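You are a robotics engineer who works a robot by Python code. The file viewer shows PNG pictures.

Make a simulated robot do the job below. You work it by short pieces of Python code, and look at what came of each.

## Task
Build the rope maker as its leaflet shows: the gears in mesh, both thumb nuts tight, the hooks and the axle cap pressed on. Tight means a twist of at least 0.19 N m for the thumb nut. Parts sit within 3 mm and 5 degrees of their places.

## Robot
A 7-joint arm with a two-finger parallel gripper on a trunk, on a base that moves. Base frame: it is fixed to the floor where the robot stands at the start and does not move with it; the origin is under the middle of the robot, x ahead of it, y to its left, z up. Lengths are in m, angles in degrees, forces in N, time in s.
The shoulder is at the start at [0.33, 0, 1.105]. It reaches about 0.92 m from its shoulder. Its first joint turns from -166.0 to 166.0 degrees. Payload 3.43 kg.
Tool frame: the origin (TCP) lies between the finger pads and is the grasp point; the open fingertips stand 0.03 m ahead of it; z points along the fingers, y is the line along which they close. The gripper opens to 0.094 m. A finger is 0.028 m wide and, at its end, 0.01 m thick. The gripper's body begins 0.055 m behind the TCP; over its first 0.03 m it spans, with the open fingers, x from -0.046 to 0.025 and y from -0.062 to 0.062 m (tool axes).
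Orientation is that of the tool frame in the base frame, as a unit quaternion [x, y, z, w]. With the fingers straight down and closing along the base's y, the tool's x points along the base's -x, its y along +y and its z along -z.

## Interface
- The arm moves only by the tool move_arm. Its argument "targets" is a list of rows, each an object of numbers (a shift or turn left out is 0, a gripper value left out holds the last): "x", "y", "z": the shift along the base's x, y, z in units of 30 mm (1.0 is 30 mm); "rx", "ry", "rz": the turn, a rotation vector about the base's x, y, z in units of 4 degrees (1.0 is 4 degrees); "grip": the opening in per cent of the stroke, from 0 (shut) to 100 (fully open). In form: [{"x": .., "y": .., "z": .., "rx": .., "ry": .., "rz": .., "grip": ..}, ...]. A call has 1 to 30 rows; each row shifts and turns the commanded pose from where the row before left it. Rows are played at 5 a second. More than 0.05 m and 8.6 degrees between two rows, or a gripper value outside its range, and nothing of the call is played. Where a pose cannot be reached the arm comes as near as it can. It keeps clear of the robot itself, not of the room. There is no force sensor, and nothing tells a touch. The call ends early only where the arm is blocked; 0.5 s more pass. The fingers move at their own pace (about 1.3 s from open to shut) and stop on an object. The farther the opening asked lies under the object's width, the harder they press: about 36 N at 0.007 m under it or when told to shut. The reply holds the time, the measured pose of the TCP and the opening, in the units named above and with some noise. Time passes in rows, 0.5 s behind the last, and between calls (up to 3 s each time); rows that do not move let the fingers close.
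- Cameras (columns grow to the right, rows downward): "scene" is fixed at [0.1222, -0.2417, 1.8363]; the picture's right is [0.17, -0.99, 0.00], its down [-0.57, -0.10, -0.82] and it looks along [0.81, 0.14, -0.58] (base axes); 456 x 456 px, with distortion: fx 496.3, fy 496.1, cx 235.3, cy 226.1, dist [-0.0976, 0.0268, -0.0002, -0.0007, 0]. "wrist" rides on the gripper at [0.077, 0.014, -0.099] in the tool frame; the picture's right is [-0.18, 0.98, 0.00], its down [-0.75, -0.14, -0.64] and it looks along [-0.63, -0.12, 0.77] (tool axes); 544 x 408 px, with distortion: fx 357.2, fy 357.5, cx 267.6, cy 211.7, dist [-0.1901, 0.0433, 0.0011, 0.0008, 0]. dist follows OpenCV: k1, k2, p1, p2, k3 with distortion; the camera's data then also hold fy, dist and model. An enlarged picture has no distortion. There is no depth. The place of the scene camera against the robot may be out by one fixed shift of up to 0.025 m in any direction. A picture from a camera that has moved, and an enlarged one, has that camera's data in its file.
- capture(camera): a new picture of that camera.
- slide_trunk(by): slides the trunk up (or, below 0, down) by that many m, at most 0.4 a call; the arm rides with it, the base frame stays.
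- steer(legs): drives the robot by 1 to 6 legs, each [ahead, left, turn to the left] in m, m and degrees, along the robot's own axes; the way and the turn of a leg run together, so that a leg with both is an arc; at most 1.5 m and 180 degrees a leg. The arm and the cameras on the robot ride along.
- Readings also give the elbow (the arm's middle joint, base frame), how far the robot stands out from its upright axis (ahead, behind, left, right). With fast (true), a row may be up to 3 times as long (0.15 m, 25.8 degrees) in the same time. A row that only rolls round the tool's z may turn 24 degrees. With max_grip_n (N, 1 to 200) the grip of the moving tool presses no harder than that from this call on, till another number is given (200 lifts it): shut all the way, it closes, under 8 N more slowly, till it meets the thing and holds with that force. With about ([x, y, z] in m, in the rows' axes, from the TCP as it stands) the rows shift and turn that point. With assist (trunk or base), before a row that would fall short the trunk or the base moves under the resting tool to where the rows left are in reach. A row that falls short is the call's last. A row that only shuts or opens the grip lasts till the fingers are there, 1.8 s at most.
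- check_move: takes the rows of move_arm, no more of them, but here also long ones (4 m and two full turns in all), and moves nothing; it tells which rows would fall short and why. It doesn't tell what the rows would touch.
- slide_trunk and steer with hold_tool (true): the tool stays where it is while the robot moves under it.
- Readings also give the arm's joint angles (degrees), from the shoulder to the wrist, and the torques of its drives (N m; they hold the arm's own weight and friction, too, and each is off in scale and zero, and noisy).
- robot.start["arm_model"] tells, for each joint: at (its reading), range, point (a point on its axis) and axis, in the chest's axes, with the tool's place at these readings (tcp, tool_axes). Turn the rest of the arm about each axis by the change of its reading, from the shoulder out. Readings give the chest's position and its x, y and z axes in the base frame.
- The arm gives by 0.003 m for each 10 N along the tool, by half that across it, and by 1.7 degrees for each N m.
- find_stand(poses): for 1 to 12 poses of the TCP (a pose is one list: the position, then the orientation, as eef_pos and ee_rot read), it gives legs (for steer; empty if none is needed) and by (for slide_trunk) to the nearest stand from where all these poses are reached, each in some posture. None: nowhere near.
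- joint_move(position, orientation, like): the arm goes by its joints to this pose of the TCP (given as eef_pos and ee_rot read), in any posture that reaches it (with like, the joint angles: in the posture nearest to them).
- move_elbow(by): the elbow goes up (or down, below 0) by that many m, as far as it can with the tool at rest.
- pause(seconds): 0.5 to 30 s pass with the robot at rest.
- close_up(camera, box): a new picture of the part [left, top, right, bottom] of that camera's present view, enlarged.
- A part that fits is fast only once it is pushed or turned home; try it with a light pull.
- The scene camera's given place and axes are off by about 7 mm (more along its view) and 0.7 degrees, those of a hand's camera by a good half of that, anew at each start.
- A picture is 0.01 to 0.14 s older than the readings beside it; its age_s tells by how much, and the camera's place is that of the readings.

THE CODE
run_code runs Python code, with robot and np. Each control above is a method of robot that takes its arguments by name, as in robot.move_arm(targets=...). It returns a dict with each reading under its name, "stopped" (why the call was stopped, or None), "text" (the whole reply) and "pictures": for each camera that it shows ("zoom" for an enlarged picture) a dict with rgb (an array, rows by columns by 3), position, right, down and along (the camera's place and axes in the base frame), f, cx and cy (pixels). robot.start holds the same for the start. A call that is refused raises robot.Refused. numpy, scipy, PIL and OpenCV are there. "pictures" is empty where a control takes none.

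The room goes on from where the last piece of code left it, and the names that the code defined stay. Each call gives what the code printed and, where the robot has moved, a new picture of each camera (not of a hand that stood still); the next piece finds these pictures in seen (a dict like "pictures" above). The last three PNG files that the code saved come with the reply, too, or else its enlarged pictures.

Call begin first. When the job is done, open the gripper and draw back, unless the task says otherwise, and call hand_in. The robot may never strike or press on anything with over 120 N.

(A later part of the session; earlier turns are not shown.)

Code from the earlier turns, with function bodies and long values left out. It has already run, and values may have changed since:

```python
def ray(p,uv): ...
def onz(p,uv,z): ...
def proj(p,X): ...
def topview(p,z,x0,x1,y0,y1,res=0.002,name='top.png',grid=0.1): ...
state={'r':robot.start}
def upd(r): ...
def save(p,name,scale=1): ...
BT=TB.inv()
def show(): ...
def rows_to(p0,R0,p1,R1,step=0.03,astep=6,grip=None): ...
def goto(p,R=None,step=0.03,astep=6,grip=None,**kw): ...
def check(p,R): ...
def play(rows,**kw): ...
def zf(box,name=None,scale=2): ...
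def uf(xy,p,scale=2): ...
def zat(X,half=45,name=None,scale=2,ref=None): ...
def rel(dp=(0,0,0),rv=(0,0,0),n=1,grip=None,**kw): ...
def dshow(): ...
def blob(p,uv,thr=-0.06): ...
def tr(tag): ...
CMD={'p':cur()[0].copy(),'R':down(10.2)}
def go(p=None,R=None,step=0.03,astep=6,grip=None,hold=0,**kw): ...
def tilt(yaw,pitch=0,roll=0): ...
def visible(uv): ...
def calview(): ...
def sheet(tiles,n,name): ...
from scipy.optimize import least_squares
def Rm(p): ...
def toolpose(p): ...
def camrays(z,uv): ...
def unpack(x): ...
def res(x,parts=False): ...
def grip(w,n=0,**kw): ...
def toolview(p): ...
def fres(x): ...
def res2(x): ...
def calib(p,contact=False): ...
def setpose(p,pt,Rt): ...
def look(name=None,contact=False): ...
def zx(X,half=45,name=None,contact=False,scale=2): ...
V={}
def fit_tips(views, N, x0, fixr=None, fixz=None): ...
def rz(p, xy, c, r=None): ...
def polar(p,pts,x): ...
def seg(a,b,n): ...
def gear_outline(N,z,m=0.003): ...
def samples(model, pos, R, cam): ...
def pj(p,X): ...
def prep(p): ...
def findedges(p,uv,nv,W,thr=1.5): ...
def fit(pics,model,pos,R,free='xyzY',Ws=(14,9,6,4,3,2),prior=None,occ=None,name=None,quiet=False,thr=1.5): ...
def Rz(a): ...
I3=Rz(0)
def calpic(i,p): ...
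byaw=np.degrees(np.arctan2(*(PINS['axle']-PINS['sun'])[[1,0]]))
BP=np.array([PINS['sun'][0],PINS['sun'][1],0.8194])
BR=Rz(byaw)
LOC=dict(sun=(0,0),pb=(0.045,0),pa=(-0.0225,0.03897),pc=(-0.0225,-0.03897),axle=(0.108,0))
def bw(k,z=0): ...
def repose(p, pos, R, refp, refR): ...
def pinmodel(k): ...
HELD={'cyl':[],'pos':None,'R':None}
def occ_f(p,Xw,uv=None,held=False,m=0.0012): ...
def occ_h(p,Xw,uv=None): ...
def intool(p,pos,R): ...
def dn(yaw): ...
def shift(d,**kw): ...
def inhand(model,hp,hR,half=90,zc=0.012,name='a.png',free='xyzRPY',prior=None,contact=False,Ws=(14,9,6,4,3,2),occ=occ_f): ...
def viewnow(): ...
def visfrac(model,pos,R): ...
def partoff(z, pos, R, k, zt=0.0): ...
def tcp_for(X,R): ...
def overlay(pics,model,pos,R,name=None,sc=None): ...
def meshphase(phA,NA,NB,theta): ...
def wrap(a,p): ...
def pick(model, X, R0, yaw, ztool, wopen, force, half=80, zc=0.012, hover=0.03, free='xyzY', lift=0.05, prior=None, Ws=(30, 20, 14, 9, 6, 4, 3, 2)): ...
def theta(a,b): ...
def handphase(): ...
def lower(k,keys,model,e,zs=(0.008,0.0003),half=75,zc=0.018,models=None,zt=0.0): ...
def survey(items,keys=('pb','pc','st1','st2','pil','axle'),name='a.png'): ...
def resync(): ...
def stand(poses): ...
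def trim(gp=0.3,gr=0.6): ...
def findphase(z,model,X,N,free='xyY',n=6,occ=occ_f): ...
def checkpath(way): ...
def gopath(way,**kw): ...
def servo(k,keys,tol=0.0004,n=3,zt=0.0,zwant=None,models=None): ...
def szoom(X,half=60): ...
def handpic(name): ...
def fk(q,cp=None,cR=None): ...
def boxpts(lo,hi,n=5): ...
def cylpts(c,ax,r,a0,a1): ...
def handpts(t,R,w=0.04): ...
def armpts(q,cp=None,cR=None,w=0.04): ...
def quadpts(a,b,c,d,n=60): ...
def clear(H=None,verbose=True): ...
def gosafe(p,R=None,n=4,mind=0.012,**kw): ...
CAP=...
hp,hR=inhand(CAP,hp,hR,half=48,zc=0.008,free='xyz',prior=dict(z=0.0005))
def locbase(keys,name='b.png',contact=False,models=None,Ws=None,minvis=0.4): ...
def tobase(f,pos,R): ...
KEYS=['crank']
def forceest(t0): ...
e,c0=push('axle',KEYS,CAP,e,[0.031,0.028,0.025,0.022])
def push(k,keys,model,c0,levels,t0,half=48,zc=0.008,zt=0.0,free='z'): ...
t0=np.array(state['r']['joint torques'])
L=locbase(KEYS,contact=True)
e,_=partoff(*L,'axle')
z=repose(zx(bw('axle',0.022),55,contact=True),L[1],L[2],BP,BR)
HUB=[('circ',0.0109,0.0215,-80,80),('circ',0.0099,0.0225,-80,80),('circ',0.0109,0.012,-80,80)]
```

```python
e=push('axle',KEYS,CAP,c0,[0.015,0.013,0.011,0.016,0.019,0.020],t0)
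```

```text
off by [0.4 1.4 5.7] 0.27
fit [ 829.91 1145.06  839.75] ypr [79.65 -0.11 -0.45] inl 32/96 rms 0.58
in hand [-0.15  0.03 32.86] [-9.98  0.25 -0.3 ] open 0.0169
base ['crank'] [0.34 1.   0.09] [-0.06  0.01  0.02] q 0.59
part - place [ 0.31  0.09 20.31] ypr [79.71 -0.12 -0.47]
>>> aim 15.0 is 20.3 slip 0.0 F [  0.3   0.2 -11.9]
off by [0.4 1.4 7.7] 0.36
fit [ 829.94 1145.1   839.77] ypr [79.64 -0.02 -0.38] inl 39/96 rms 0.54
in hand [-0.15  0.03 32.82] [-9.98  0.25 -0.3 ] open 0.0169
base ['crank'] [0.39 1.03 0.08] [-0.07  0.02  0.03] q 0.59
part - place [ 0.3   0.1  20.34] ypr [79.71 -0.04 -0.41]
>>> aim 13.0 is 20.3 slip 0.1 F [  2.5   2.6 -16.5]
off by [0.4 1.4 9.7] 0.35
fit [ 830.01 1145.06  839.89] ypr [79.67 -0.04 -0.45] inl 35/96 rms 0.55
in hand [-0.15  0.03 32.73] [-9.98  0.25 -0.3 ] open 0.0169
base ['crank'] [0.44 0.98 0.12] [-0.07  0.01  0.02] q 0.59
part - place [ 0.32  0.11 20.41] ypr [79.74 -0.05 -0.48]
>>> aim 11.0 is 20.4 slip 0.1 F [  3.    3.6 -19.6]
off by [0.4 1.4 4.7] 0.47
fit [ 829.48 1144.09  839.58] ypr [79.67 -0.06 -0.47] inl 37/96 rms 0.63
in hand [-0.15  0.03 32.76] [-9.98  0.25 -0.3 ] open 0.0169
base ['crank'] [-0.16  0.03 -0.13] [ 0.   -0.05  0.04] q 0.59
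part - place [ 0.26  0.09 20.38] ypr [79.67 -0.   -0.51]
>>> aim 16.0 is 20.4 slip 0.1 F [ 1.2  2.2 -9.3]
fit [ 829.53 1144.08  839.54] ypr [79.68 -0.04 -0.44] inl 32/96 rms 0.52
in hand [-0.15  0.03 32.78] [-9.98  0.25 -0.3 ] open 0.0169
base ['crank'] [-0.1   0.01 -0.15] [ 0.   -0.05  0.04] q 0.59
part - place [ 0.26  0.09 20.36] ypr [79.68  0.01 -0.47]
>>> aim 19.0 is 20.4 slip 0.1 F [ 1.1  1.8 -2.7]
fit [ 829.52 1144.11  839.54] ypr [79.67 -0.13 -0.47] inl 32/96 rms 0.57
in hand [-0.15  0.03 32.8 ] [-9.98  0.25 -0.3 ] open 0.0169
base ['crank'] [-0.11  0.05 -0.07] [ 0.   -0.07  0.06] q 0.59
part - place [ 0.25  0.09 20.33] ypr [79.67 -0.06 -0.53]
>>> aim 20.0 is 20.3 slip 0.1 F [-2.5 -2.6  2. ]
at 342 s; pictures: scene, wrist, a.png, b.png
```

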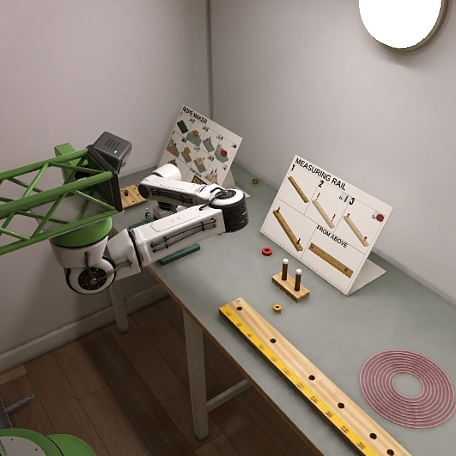

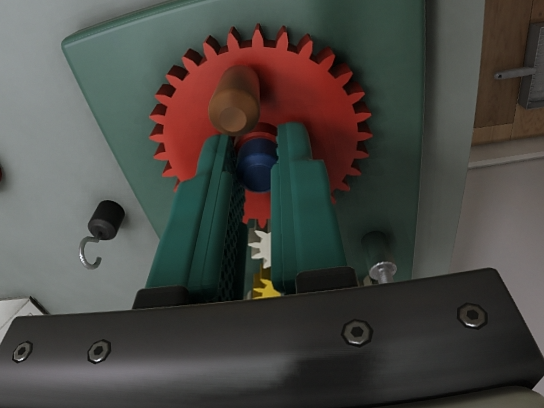

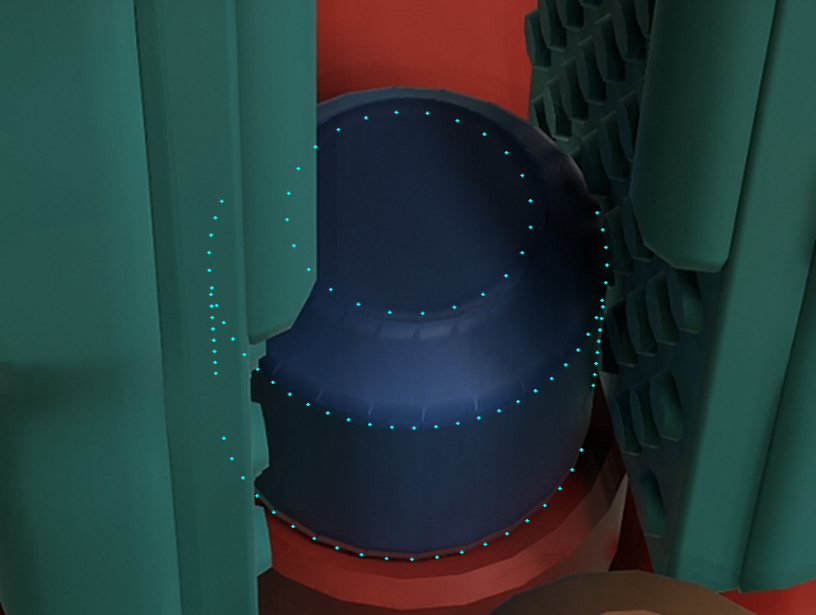

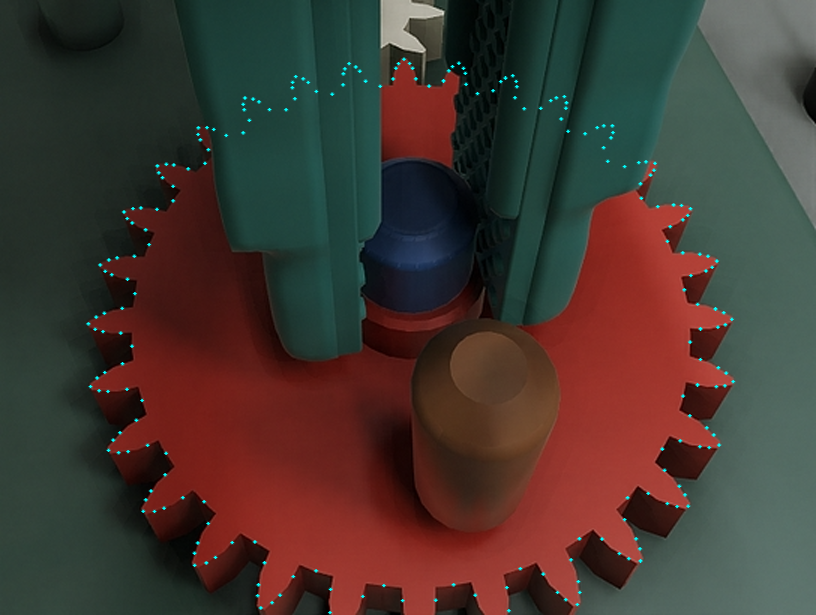

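```python
e=push('axle',KEYS,CAP,c0,[0.0215,0.0227,0.0203],t0)
```

```text
fit [ 829.45 1144.08  839.5 ] ypr [79.68 -0.04 -0.4 ] inl 36/96 rms 0.66
in hand [-0.15  0.03 32.82] [-9.98  0.25 -0.3 ] open 0.0169
base ['crank'] [-0.15  0.02 -0.14] [ 0.   -0.06  0.04] q 0.59
part - place [ 0.23  0.09 20.31] ypr [79.67  0.02 -0.45]
>>> aim 21.5 is 20.3 slip -0.0 F [1.2 0.7 1.5]
fit [ 829.49 1144.06  839.44] ypr [79.68 -0.16 -0.46] inl 34/96 rms 0.64
in hand [-0.15  0.03 32.85] [-9.98  0.25 -0.3 ] open 0.0169
base ['crank'] [-0.11 -0.   -0.17] [ 0.   -0.06  0.05] q 0.59
part - place [ 0.23  0.09 20.29] ypr [79.68 -0.11 -0.51]
>>> aim 22.7 is 20.3 slip -0.0 F [-0.7 -1.4  3.7]
fit [ 829.47 1144.12  839.51] ypr [79.67 -0.06 -0.41] inl 36/96 rms 0.59
in hand [-0.15  0.03 32.83] [-9.98  0.25 -0.3 ] open 0.0169
base ['crank'] [-0.16  0.06 -0.13] [ 0.   -0.05  0.04] q 0.59
part - place [ 0.25  0.08 20.31] ypr [79.67 -0.   -0.45]
>>> aim 20.3 is 20.3 slip -0.0 F [1.9 1.  0. ]
at 343 s; pictures: scene, wrist, a.png, b.png
```

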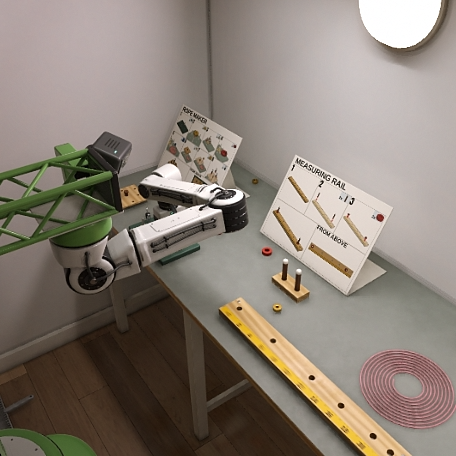

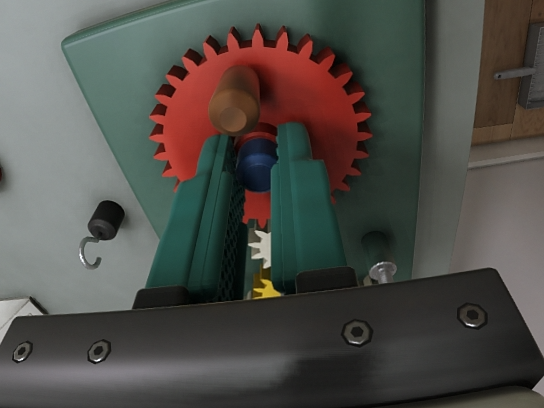

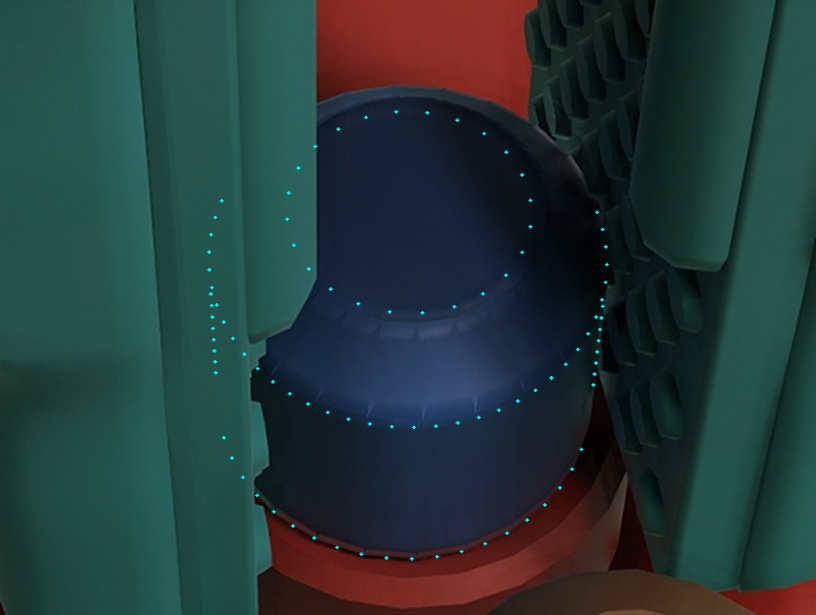

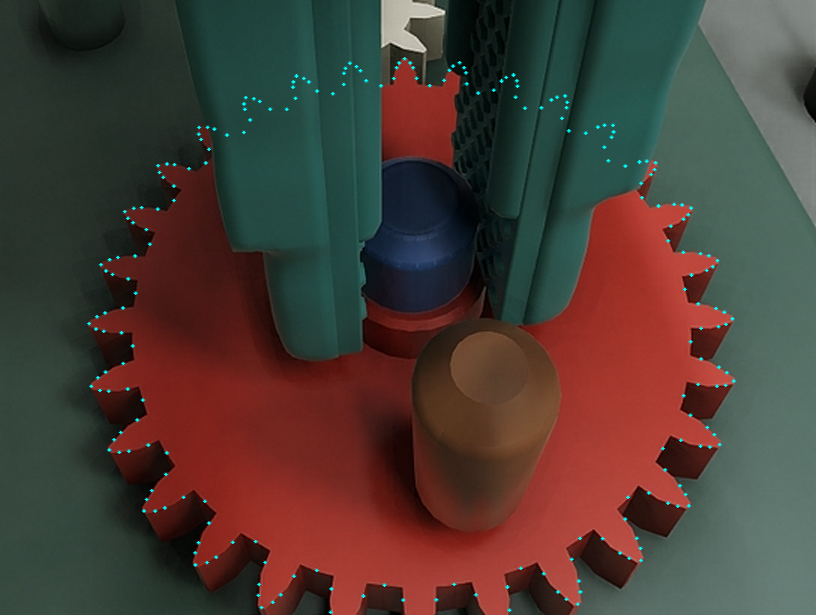

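```python
grip(0.032,1); HELD['pos']=None
shift([0,0,0.07],step=0.012); go([0.80,1.15,1.02],dn(90),grip=100)
fl=[]
for p_,R_ in [([0.66,1.2,1.05],dn(120)),([0.62,1.25,1.05],dn(165))]:
    if gopath([(p_,R_)]): shift([0,0,0],hold=1); fl.append(look()); show()
ims=[topview(p,0.0,-0.8,1.0,0.4,2.0,res=0.003,name=None,grid=0.2) for p in fl]; save(np.hstack(ims),'a.png')
print(state['r']['robot x, y, heading'],BT.apply(state['r']['robot x, y, heading'][:2]+[0]))
```

```text
2 every row is in reach
t 349.6 tcp [0.6612 1.2014 1.0512] ypr [120.05  -0.02  -0.16] open 0.0938 q [-2.5, 107.4, -73.7, 127.5, 113.5, -91.7, 13.0] elb [0.815 0.895 1.232] chest [0.463 0.841 1.109]
2 every row is in reach
t 352.1 tcp [0.6197 1.2533 1.0506] ypr [165.25  -0.04   0.16] open 0.0938 q [-14.3, 102.3, -72.7, 121.9, 109.9, -97.6, -25.7] elb [0.803 0.963 1.201] chest [0.463 0.841 1.109]
[0.6873, 0.4993, -44.8] [0.1329 0.8391 0.    ]
at 352 s; pictures: scene, wrist, a.png
```

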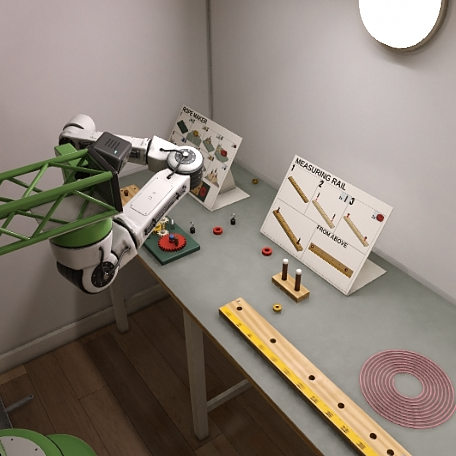

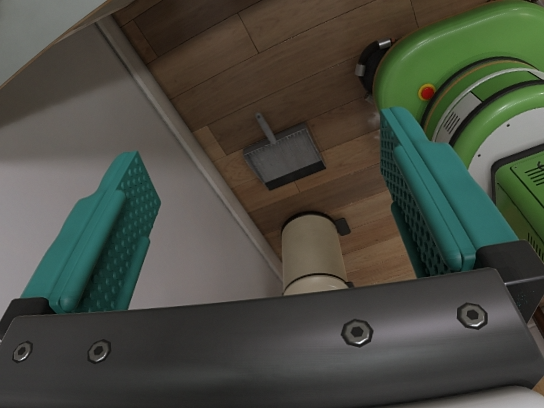

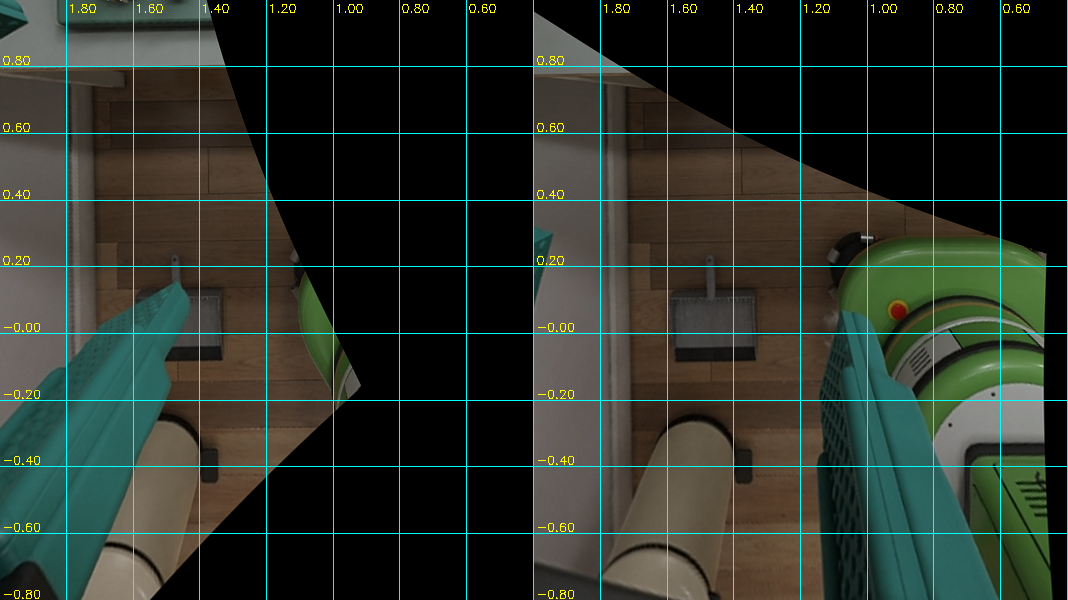

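```python
go([0.80,1.2,1.02],dn(100)); go([0.80,1.2,1.02],dn(10))
r=upd(robot.steer(legs=[[0.06,0,0],[0,0.145,0]])); resync(); show(); print(r['text'])
XP=np.array([0.845,1.525,0.799])
if gopath([([0.83,1.50,0.96],dn(10))]):
    shift([0,0,0],hold=2); trim(0.5,0.8); show(); clear(); V['pl1']=zx(XP+[0,0,0.01],150,'a.png')
    if gopath([([0.77,1.50,0.90],tilt(10,12))]):
        shift([0,0,0],hold=2); V['pl2']=zx(XP+[0,0,0.01],150,'b.png'); V['pl3']=zx(XP+[0,0,0.02],50,'c.png'); show()
```

```text
t 360.5 tcp [0.8591 1.3472 1.0211] ypr [10.2  0.   0. ] open 0.0938 q [3.5, 108.3, -84.9, 112.4, 108.8, -87.6, 99.2] elb [0.874 1.005 1.227] chest [0.522 0.986 1.107]
time: 360.5
eef_pos: [1.5601, 0.3451, 1.0211]
ee_rot: [0.299, 0.954, 0.0, 0.0]
opening: 0.0938
joint angles: [3.5, 108.3, -84.9, 112.4, 108.8, -87.6, 99.2]
joint torques: [0.35, 16.18, 7.98, -2.7, -1.0, 0.05, 0.0]
elbow: [1.3284, 0.0923, 1.2273]
trunk travel left (down, up): [-0.304, 0.306]
robot x, y, heading: [0.833, 0.5597, -45.0]
stands out: [0.759, 0.45, 0.423, 0.342]
chest position: [1.0665, 0.3284, 1.1072]
chest axes: [[0.7097, -0.7045, -0.0002], [0.7045, 0.7097, -0.0002], [0.0003, 0.0, 1.0]]
2 every row is in reach
t 362.9 tcp [0.8304 1.4996 0.9604] ypr [10.2  0.   0. ] open 0.0938 q [-21.5, 101.4, -94.3, 88.8, 101.5, -86.0, 99.5] elb [0.847 1.157 1.181] chest [0.522 0.986 1.11 ]
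[(152, 'fingers', 'leftwall'), (157, 'body', 'leftwall'), (159, 'wrist', 'leftwall'), (178, 'flange', 'leftwall'), (186, 'camera', 'leftwall')]
1 every row is in reach
t 364.6 tcp [0.7697 1.4991 0.8983] ypr [  9.85 -11.95   0.29] open 0.0938 q [-24.4, 101.3, -103.0, 104.2, 87.1, -80.0, 118.8] elb [0.839 1.173 1.168] chest [0.522 0.987 1.104]
at 365 s; pictures: scene, wrist, a.png, b.png, c.png
```

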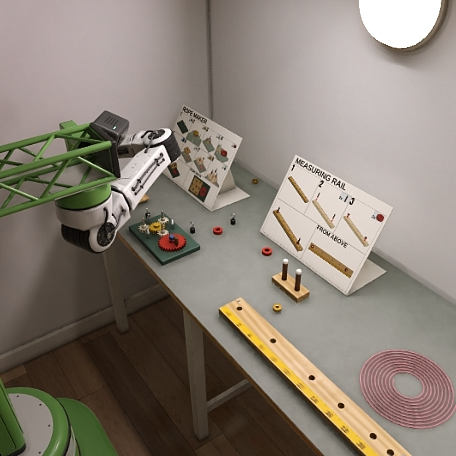

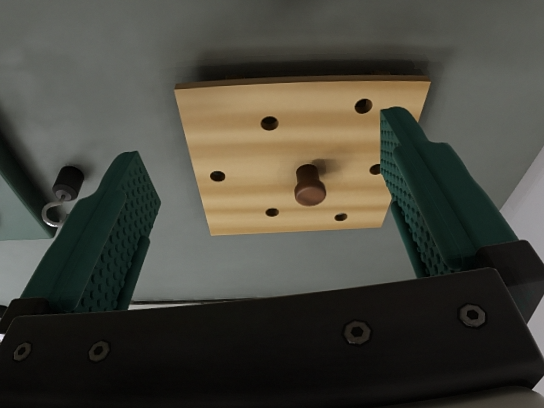

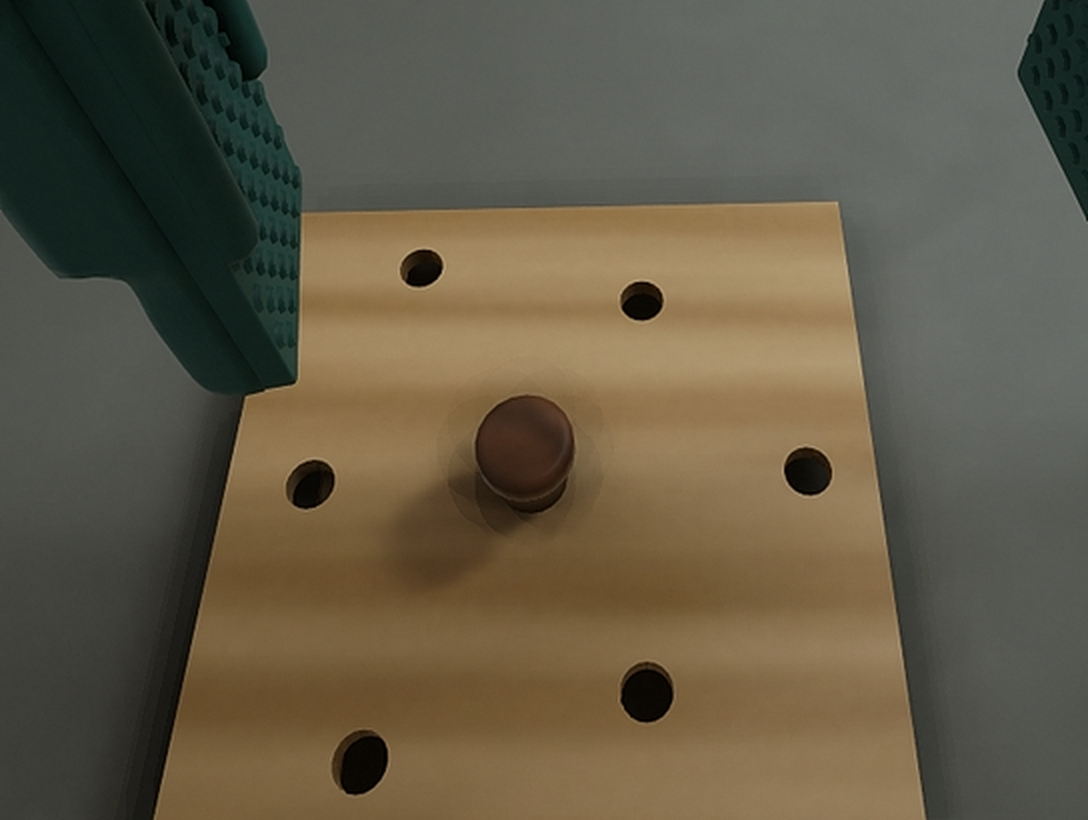

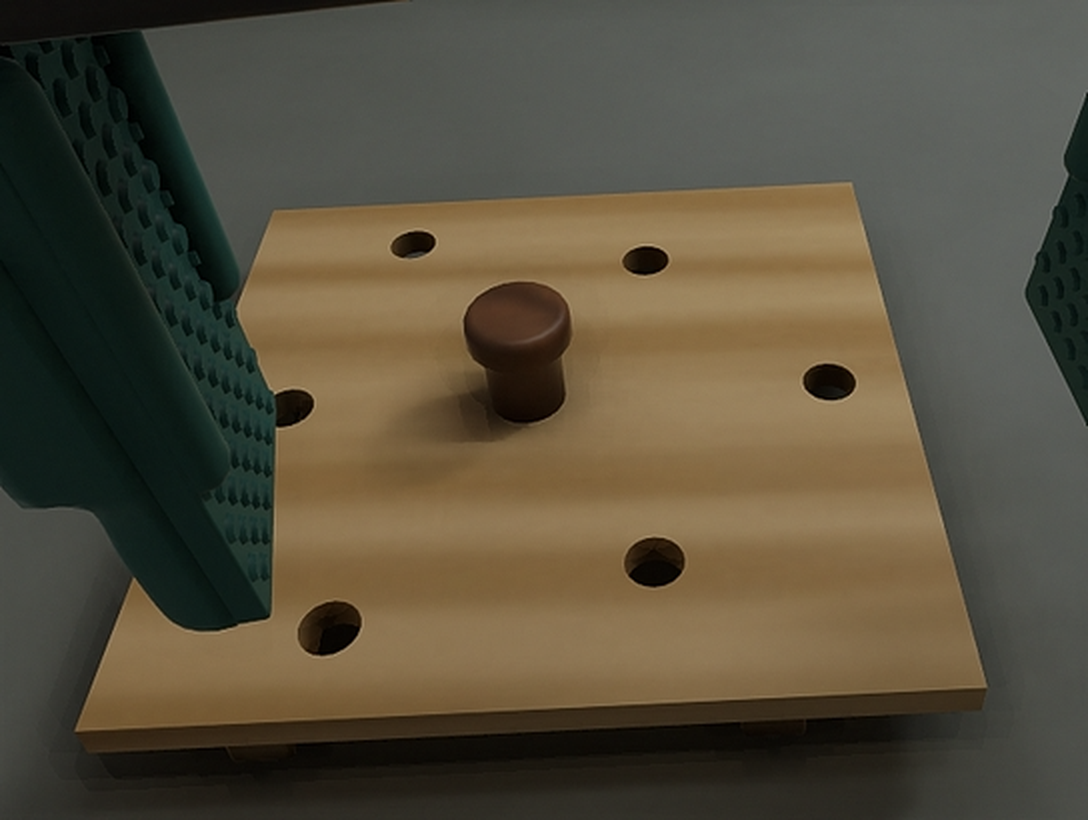

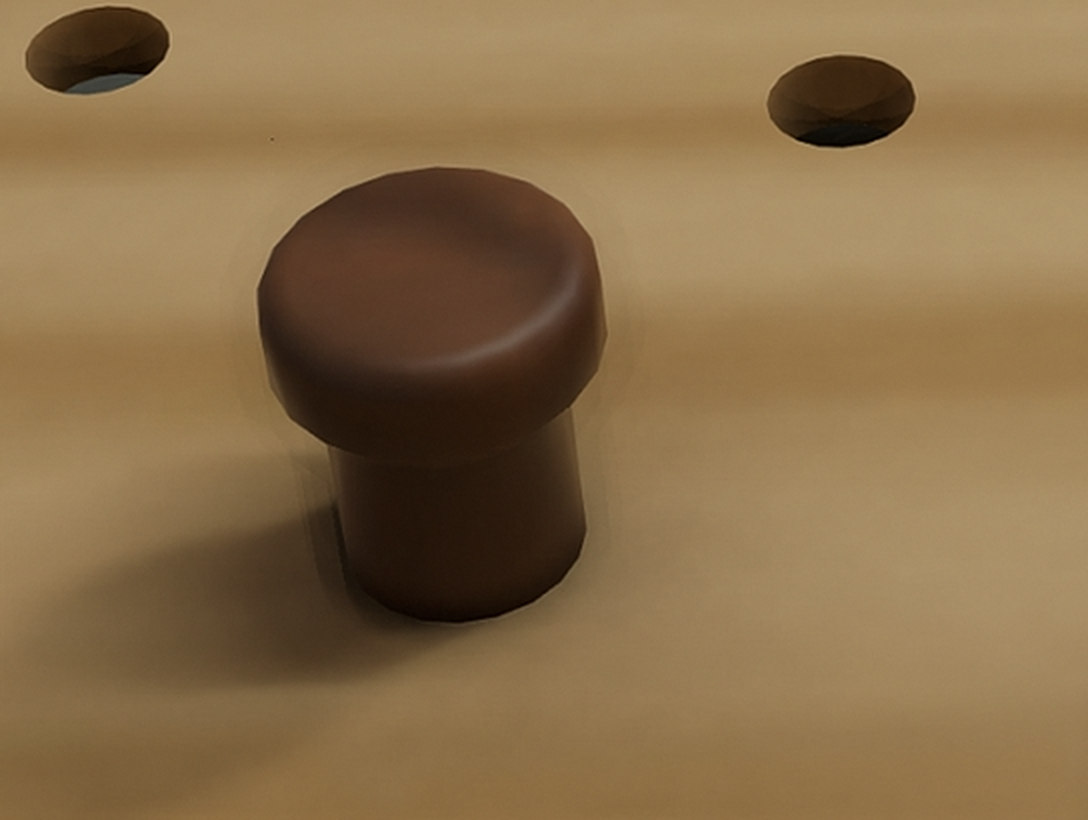

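```python
HK=['pb','st1','pa','pil','pc','st2']
def holes(r): return [('circ',r,0,-180,180,dict(c=LOC[k],n=20)) for k in HK]
c1=dict(pb=(310,484),st1=(360,762),pa=(646,692),pil=(808,471),pc=(641,301),st2=(421,268))
c2=dict(st1=(330,628),pa=(654,561),pil=(829,381),pc=(645,260),st2=(412,244))
for cc,p in((c1,V['pl1']),(c2,V['pl2'])):
    f=lambda x: np.concatenate([proj(p,x[:3]+Rz(x[3]).apply([*LOC[k],0]))-uf(q,p) for k,q in cc.items()])
    s=least_squares(f,[0.845,1.525,0.815,91],x_scale=[1e-3]*3+[1]); print(s.x,s.fun.round(1))
    PP,PR=fit(p,holes(0.0046),s.x[:3],Rz(s.x[3]),free='xyzY',occ=occ_f)
p=V['pl2']
for q in [(273,211),(851,183),(987,688),(77,732),(625,562),(685,560)]: print(q,PR.inv().apply(onz(p,uf(q,p),PP[2])-PP)*1000)
o,d=ray(p,uf((985,709),p)); c=onz(p,uf((987,688),p),PP[2]); print('thick',rz(p,(985,709),c))
p=V['pl3']; print('knob',rz(p,(257,300),PP),rz(p,(606,325),PP),rz(p,(340,520),PP),rz(p,(584,510),PP),'top',rz(p,(430,265),PP),'under',rz(p,(445,463),PP,0.0085),'foot',rz(p,(460,622),PP,0.0063),PP)
overlay(V['pl2'],holes(0.0046),PP,PR,'a.png')
```

```text
[ 0.8367  1.5299  0.8174 91.0565] [-0.  -0.1  0.2  0.1 -0.2  0.1  0.1 -0.  -0.1  0.1 -0.  -0.1]
fit [ 836.61 1529.83  817.92] ypr [91.05  0.    0.  ] inl 120/120 rms 0.48
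[ 0.8374  1.5305  0.8178 91.2405] [ 0.3  0.1 -0.3  0.   0.   0.1  0.1  0.  -0.2 -0.3]
fit [ 837.23 1530.46  817.92] ypr [91.09  0.    0.  ] inl 108/120 rms 0.45
(273, 211) [ 61.9596 -63.643    0.    ]
(851, 183) [-69.713  -63.4456   0.    ]
(987, 688) [-69.8324  64.03     0.    ]
(77, 732) [61.3492 64.1378  0.    ]
(625, 562) [-17.8426  38.8214   0.    ]
(685, 560) [-27.4706  38.9948   0.    ]
thick (np.float64(0.38), np.float64(0.8127))
knob (np.float64(9.35), np.float64(0.8386)) (np.float64(9.31), np.float64(0.8329)) (np.float64(7.08), np.float64(0.8212)) (np.float64(6.81), np.float64(0.8188)) top (np.float64(0.16), np.float64(0.8387)) under 0.8319 foot 0.8174 [0.8372 1.5305 0.8179]
at 365 s; pictures: a.png
```

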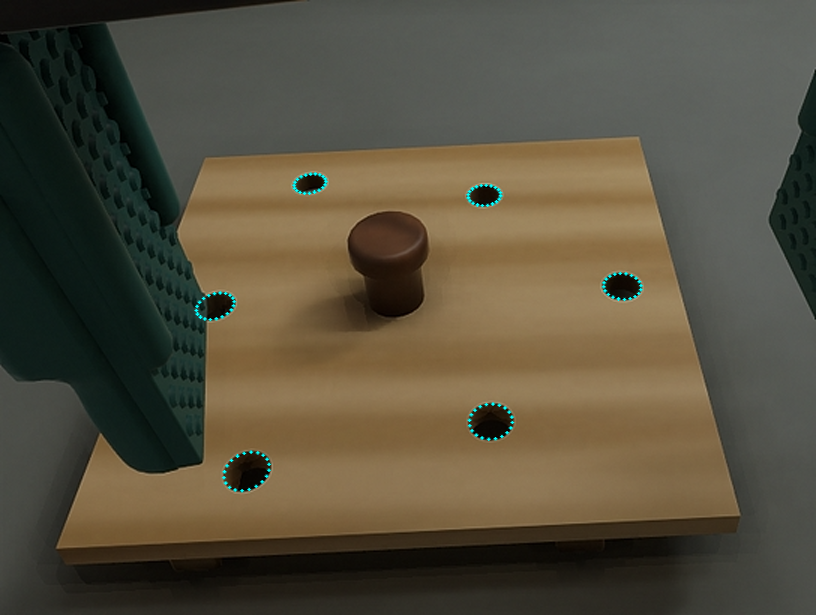

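```python
def edge(a,b,n=16): 
    Pp,T=seg(a,b,n); return ('pts',Pp,T)
PLATE=holes(0.00472)+[edge((-0.0698,-0.0638,0),(0.0617,-0.0638,0)),edge((-0.0698,0.0640,0),(0.0617,0.0640,0)),edge((-0.0698,-0.0638,0),(-0.0698,0.0638,0)),edge((0.0617,-0.0638,0),(0.0617,0.0638,0))]
PLATE=holes(0.00472)
way=[([0.82,1.51,0.96],dn(10)),([0.83,1.52,0.96],dn(100)),([PP[0],PP[1],0.96],dn(190))]
if checkpath(way+[([PP[0],PP[1],0.85],dn(190))]) and gopath(way,grip=35):
    shift([0,0,0],hold=1); trim(); show(); clear()
    hp,hR=pick(PLATE,PP,PR,190,0.0315,0.033,36,half=170,zc=0.0,hover=0.04,lift=0.04,Ws=(12,8,5,3,2)); 
    hp,hR=inhand(PLATE,hp,hR,half=190,zc=0.0,Ws=(8,5,3,2)); show()
```

```text
10 every row is in reach
9 every row is in reach
t 373.6 tcp [0.8372 1.5288 0.9601] ypr [-169.91    0.07   -0.14] open 0.0325 q [-26.3, 96.0, -88.3, 80.0, 95.6, -92.5, -83.3] elb [0.837 1.183 1.146] chest [0.522 0.986 1.107]
[(128, 'body', 'leftwall'), (133, 'wrist', 'leftwall'), (149, 'flange', 'leftwall'), (153, 'fingers', 'leftwall'), (163, 'camera', 'leftwall')]
fit [ 836.82 1529.3   818.24] ypr [91.15  0.    0.  ] inl 80/120 rms 0.35
part - tcp [ -0.4462  -0.6184 -71.4467]
fit [ 837.76 1529.92  817.83] ypr [91.16  0.    0.  ] inl 76/120 rms 0.52
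part - tcp [  0.487   -0.1061 -35.0363]
fit [ 837.4  1529.68  817.81] ypr [91.1  0.   0. ] inl 74/120 rms 0.51
part - tcp [  0.2155  -0.1376 -31.4371]
opening 0.0175
fit [ 837.98 1529.75  858.2 ] ypr [91.1  -0.08  0.01] inl 80/120 rms 0.45
in hand [ 0.6   0.23 31.8 ] [-98.94   0.14  -0.12] open 0.0175
t 379.9 tcp [0.8385 1.5295 0.8896] ypr [-169.91    0.07   -0.14] open 0.0175 q [-26.2, 91.7, -93.2, 80.9, 92.2, -87.0, -82.9] elb [0.837 1.185 1.109] chest [0.522 0.987 1.101]
at 380 s; pictures: scene, wrist, b.png, a.png
```

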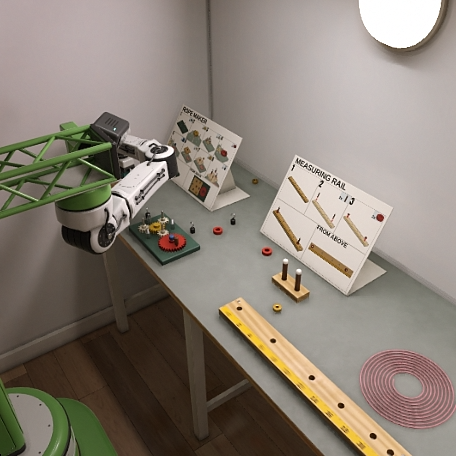

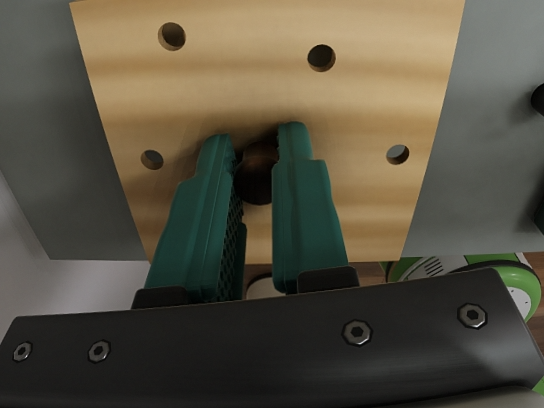

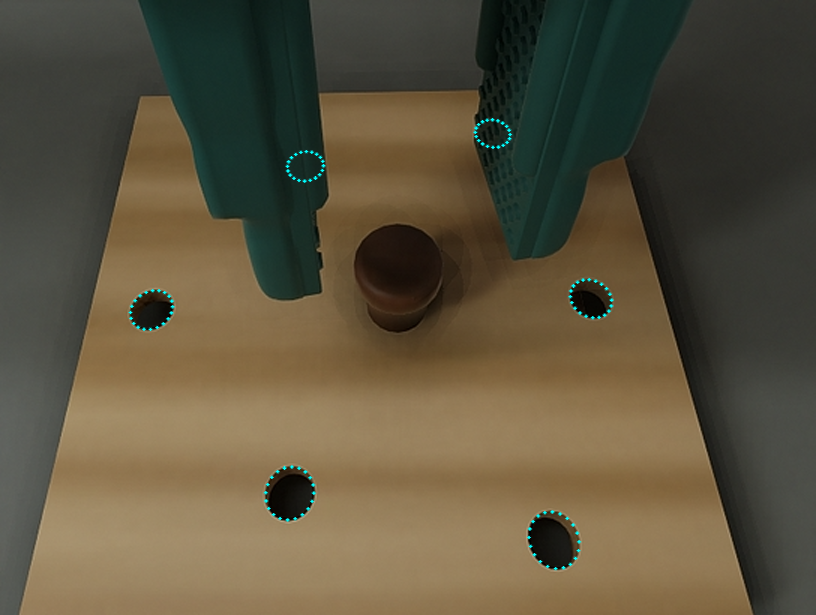

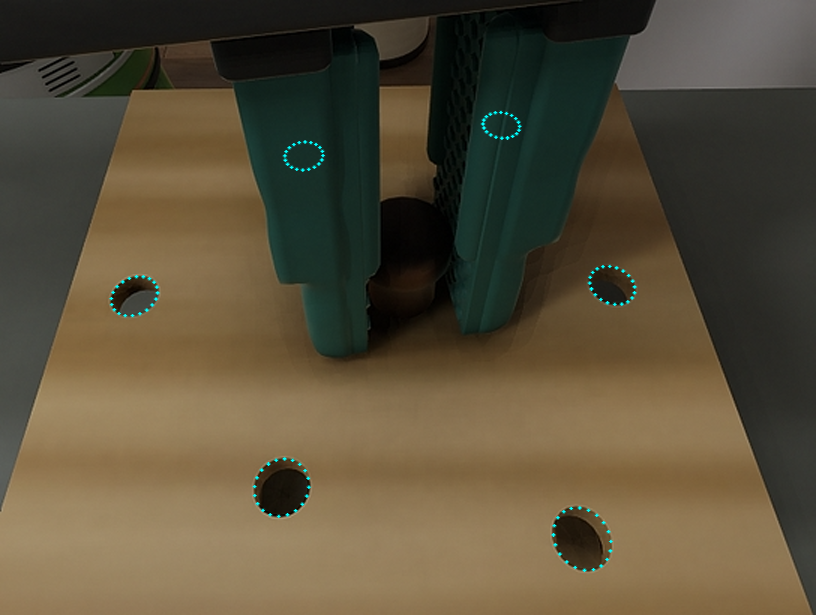

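```python
HELD.update(cyl=[(0.0093,0,0.021)],pos=hp,R=hR,box=[((-0.0698,-0.064,-0.005),(0.0617,0.064,0))])
yaw=byaw-handphase(); print(yaw)
way=[([PP[0],PP[1],0.96],dn(190)),([PP[0],1.5,0.96],dn(100)),([PP[0],1.46,0.96],dn(yaw)),(tcp_for(bw('sun',0.09)+[0,0.11,0],dn(yaw)),dn(yaw))]
if checkpath(way+[(tcp_for(bw('sun',0.09),dn(yaw)),dn(yaw)),(tcp_for(bw('sun',0.025),dn(yaw)),dn(yaw))]) and gopath(way,step=0.02,astep=5):
    shift([0,0,0],hold=2); trim(); show()
    hp,hR=inhand(PLATE,hp,hR,half=190,zc=0.0,Ws=(8,5,3,2),name=None); HELD.update(pos=hp,R=hR)
    L=locbase(['st1','st2','pil','crank']); e,ypr=partoff(*L,'sun')
    go(tcp_for(bw('sun',0.075),dn(yaw)),dn(yaw),step=0.015,hold=2); trim()
    L=locbase(['crank'],name='c.png'); e,ypr=partoff(*L,'sun')
```

```text
9.989572463515984
12 every row is in reach
10 every row is in reach
t 392.0 tcp [0.8283 1.3619 0.9412] ypr [10.09 -0.04  0.25] open 0.0175 q [-0.3, 107.5, -95.4, 117.5, 103.3, -77.2, 105.5] elb [0.877 1.026 1.208] chest [0.522 0.986 1.102]
fit [ 827.62 1361.79  909.69] ypr [-88.89   0.22  -0.12] inl 80/120 rms 0.48
in hand [ 0.59  0.19 31.84] [-98.93   0.12  -0.06] open 0.0175
base ['st1', 'st2'] [-0.26 -0.53  0.27] [-0.01 -0.05 -0.04] q 0.71
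part - place [  0.49 110.37  90.01] ypr [-88.88   0.26  -0.07]
base ['crank'] [-0.76 -0.03  0.6 ] [-0.08 -0.05  0.01] q 0.52
part - place [ 0.36 -0.07 74.3 ] ypr [-88.84   0.3   -0.13]
at 394 s; pictures: scene, wrist, b.png, c.png
```

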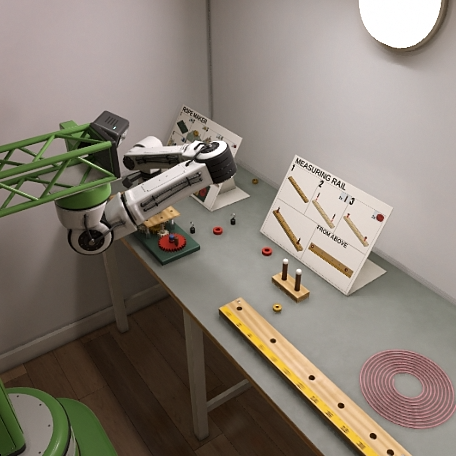

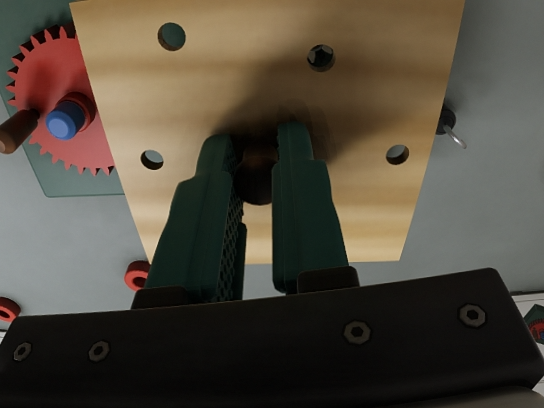

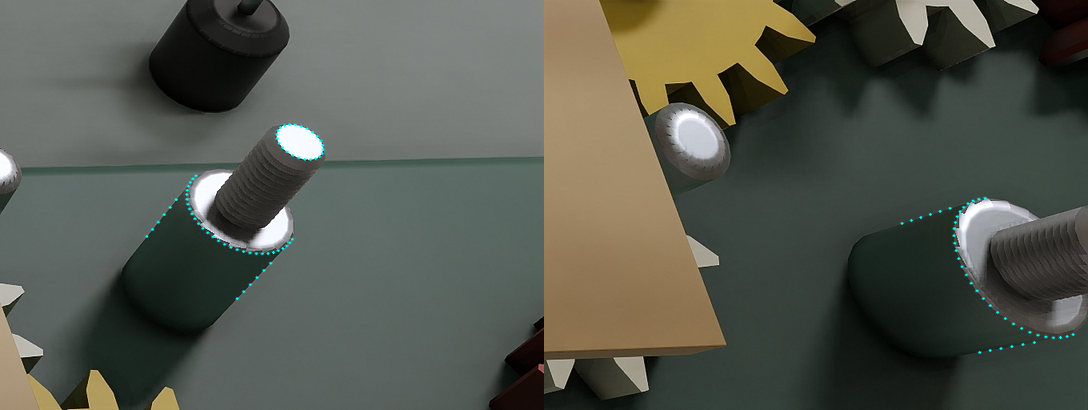

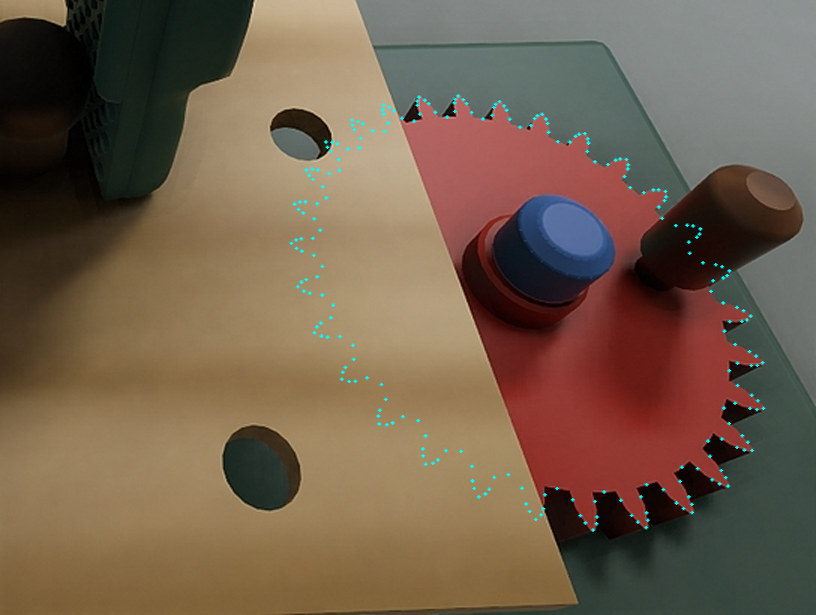

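```python
KEYS=['crank']
shift([-0.0001,0,0.060-e[2]],step=0.004,hold=2)
e,ypr=servo('sun',KEYS,zwant=0.060,tol=0.0006); print(e)
t0=np.array(state['r']['joint torques']); c0=CMD['p'][2]-e[2]
for zz in (0.056,0.052,0.046,0.042):
    shift([0,0,zz+c0-CMD['p'][2]],step=0.0015,hold=1)
    a,b=inhand(PLATE,HELD['pos'],HELD['R'],half=190,zc=0.0,Ws=(8,5,3,2),contact=True)
    L=locbase(KEYS,contact=True); e,ypr=partoff(*L,'sun'); F=forceest(t0); print('>>>',zz,F.round(1))
    if abs(e[2]-zz)>0.002 or np.degrees((b*HELD['R'].inv()).magnitude())>0.8 or F[2]<-5: print('NOT AS EXPECTED'); break
```

```text
base ['crank'] [-0.19 -0.42  0.44] [-0.13 -0.08  0.03] q 0.56
part - place [ 0.12  0.7  59.94] ypr [-88.79   0.38  -0.04]
base ['crank'] [-0.72  0.02 -0.17] [-0.02 -0.09  0.06] q 0.58
part - place [ 0.34 -0.75 59.87] ypr [-89.29   0.47  -0.09]
base ['crank'] [-1.23 -0.29  0.08] [-0.02 -0.05  0.01] q 0.59
part - place [ 0.12 -0.07 61.06] ypr [-89.34   0.27  -0.11]
[ 0.0001 -0.0001  0.0611]
fit [ 827.91 1252.13  875.28] ypr [-89.39   0.34  -0.15] inl 79/120 rms 0.45
in hand [ 0.58  0.2  31.86] [-98.93   0.15  -0.1 ] open 0.0175
base ['crank'] [0.09 0.31 0.49] [-0.08 -0.07  0.03] q 0.53
part - place [ 0.42 -0.14 55.41] ypr [-89.31   0.37  -0.14]
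>>> 0.056 [ 0.3 -0.1 -0.3]
fit [ 826.57 1252.26  871.  ] ypr [-89.35   0.28  -0.27] inl 80/120 rms 0.49
in hand [ 0.55  0.21 31.89] [-98.91   0.18  -0.18] open 0.0175
base ['crank'] [-0.69  0.5   0.23] [-0.06 -0.02  0.  ] q 0.49
part - place [-0.17 -0.22 51.41] ypr [-89.31   0.25  -0.15]
>>> 0.052 [-0.3 -1.1  0.5]
fit [ 827.66 1251.14  865.4 ] ypr [-89.22   0.45   0.31] inl 70/120 rms 0.53
in hand [ 0.57  0.16 32.  ] [-98.82   0.38   0.32] open 0.0175
base ['crank'] [ 0.13 -0.88  0.19] [-0.04 -0.06  0.01] q 0.50
part - place [ 0.11  0.09 45.97] ypr [-89.29   0.25  -0.08]
>>> 0.046 [-0.3  0.4 -1.3]
fit [ 828.36 1251.05  861.39] ypr [-89.26   0.61   0.57] inl 71/120 rms 0.54
in hand [ 0.55  0.09 32.  ] [-98.79   0.47   0.45] open 0.0175
base ['crank'] [ 0.71 -0.31  0.1 ] [-0.16 -0.1   0.03] q 0.47
part - place [ 0.2  -0.5  42.04] ypr [-89.25   0.36   0.03]
>>> 0.042 [-1.1 -0.8  0.5]
at 401 s; pictures: scene, wrist, a.png, b.png
```

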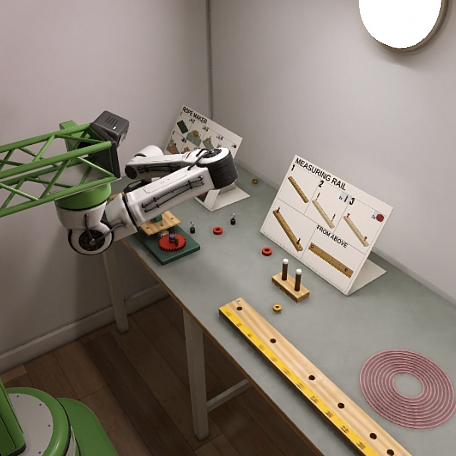

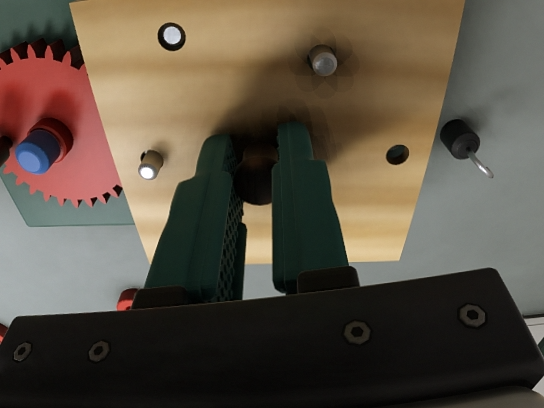

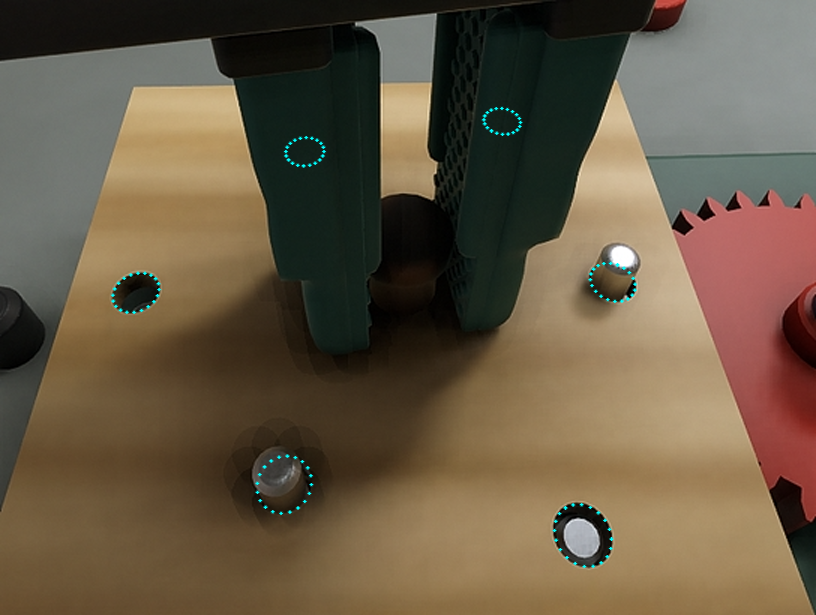

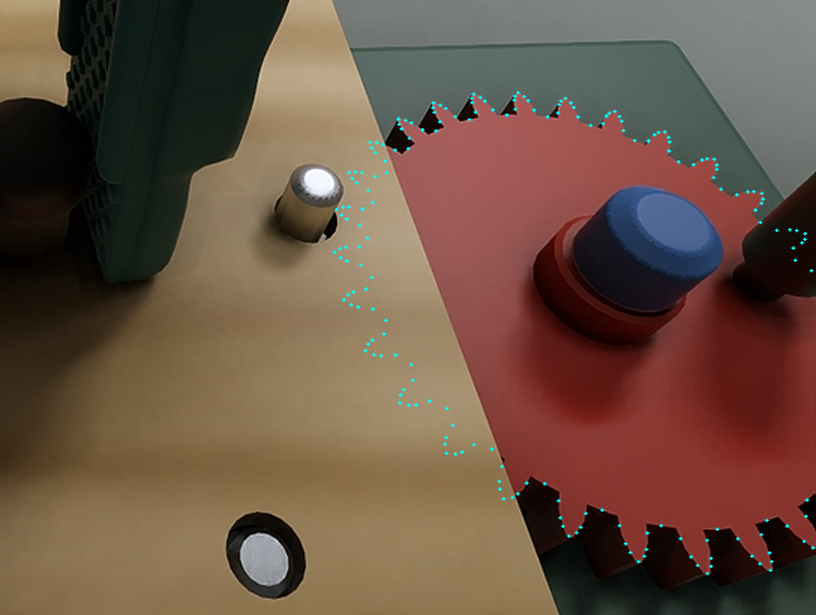

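```python
go(None,Rz(0.25)*CMD['R'])
for zz in (0.037,0.033,0.030,0.028,0.0265):
    shift([0,0,zz+c0-CMD['p'][2]],step=0.0015,hold=1)
    a,b=inhand(PLATE,HELD['pos'],HELD['R'],half=190,zc=0.0,Ws=(8,5,3,2),contact=True)
    L=locbase(KEYS,contact=True,minvis=0.3); e,ypr=partoff(*L,'sun'); F=forceest(t0); print('>>>',zz,F.round(1))
    if abs(e[2]-zz)>0.0015 or np.degrees((b*HELD['R'].inv()).magnitude())>1.5 or F[2]<-5: print('stopped'); break
```

```text
fit [ 827.44 1250.88  855.83] ypr [-88.65   0.77  -0.14] inl 64/120 rms 0.43
in hand [ 0.55  0.07 32.  ] [-98.7    0.6   -0.09] open 0.0175
base ['crank'] [-0.22 -0.18  0.57] [-0.09 -0.04  0.04] q 0.47
part - place [ 0.21 -0.78 36.01] ypr [-88.8    0.33  -0.16]
>>> 0.037 [-1.  -1.   1.5]
fit [ 826.86 1252.2   851.9 ] ypr [-88.47   0.98  -0.66] inl 61/120 rms 0.55
in hand [ 0.44  0.07 32.29] [-98.56   0.86  -0.64] open 0.0175
base ['crank'] [-0.73  0.63  0.46] [-0.07 -0.05  0.03] q 0.49
part - place [ 0.04 -0.28 32.48] ypr [-88.77   0.29  -0.11]
>>> 0.033 [-1.1 -1.4  1. ]
fit [ 828.55 1251.22  850.08] ypr [-88.39   0.72  -0.93] inl 53/120 rms 0.51
in hand [ 0.52  0.07 32.28] [-98.56   0.73  -0.97] open 0.0175
base ['crank'] [ 0.59 -0.42  1.22] [ 0.   -0.06  0.  ] q 0.47
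part - place [ 0.48 -0.21 29.9 ] ypr [-88.76   0.17  -0.03]
>>> 0.03 [-1.1 -1.8  0.6]
fit [ 828.4  1251.08  850.11] ypr [-88.39   0.42  -0.84] inl 55/120 rms 0.54
in hand [ 0.62  0.04 32.06] [-98.58   0.45  -0.89] open 0.0175
base ['crank'] [ 0.59 -0.44  1.19] [-0.   -0.06  0.  ] q 0.47
part - place [ 0.42 -0.28 29.73] ypr [-88.75   0.15  -0.02]
>>> 0.028 [-0.5 -0.6 -4.6]
stopped
at 405 s; pictures: scene, wrist, a.png, b.png
```

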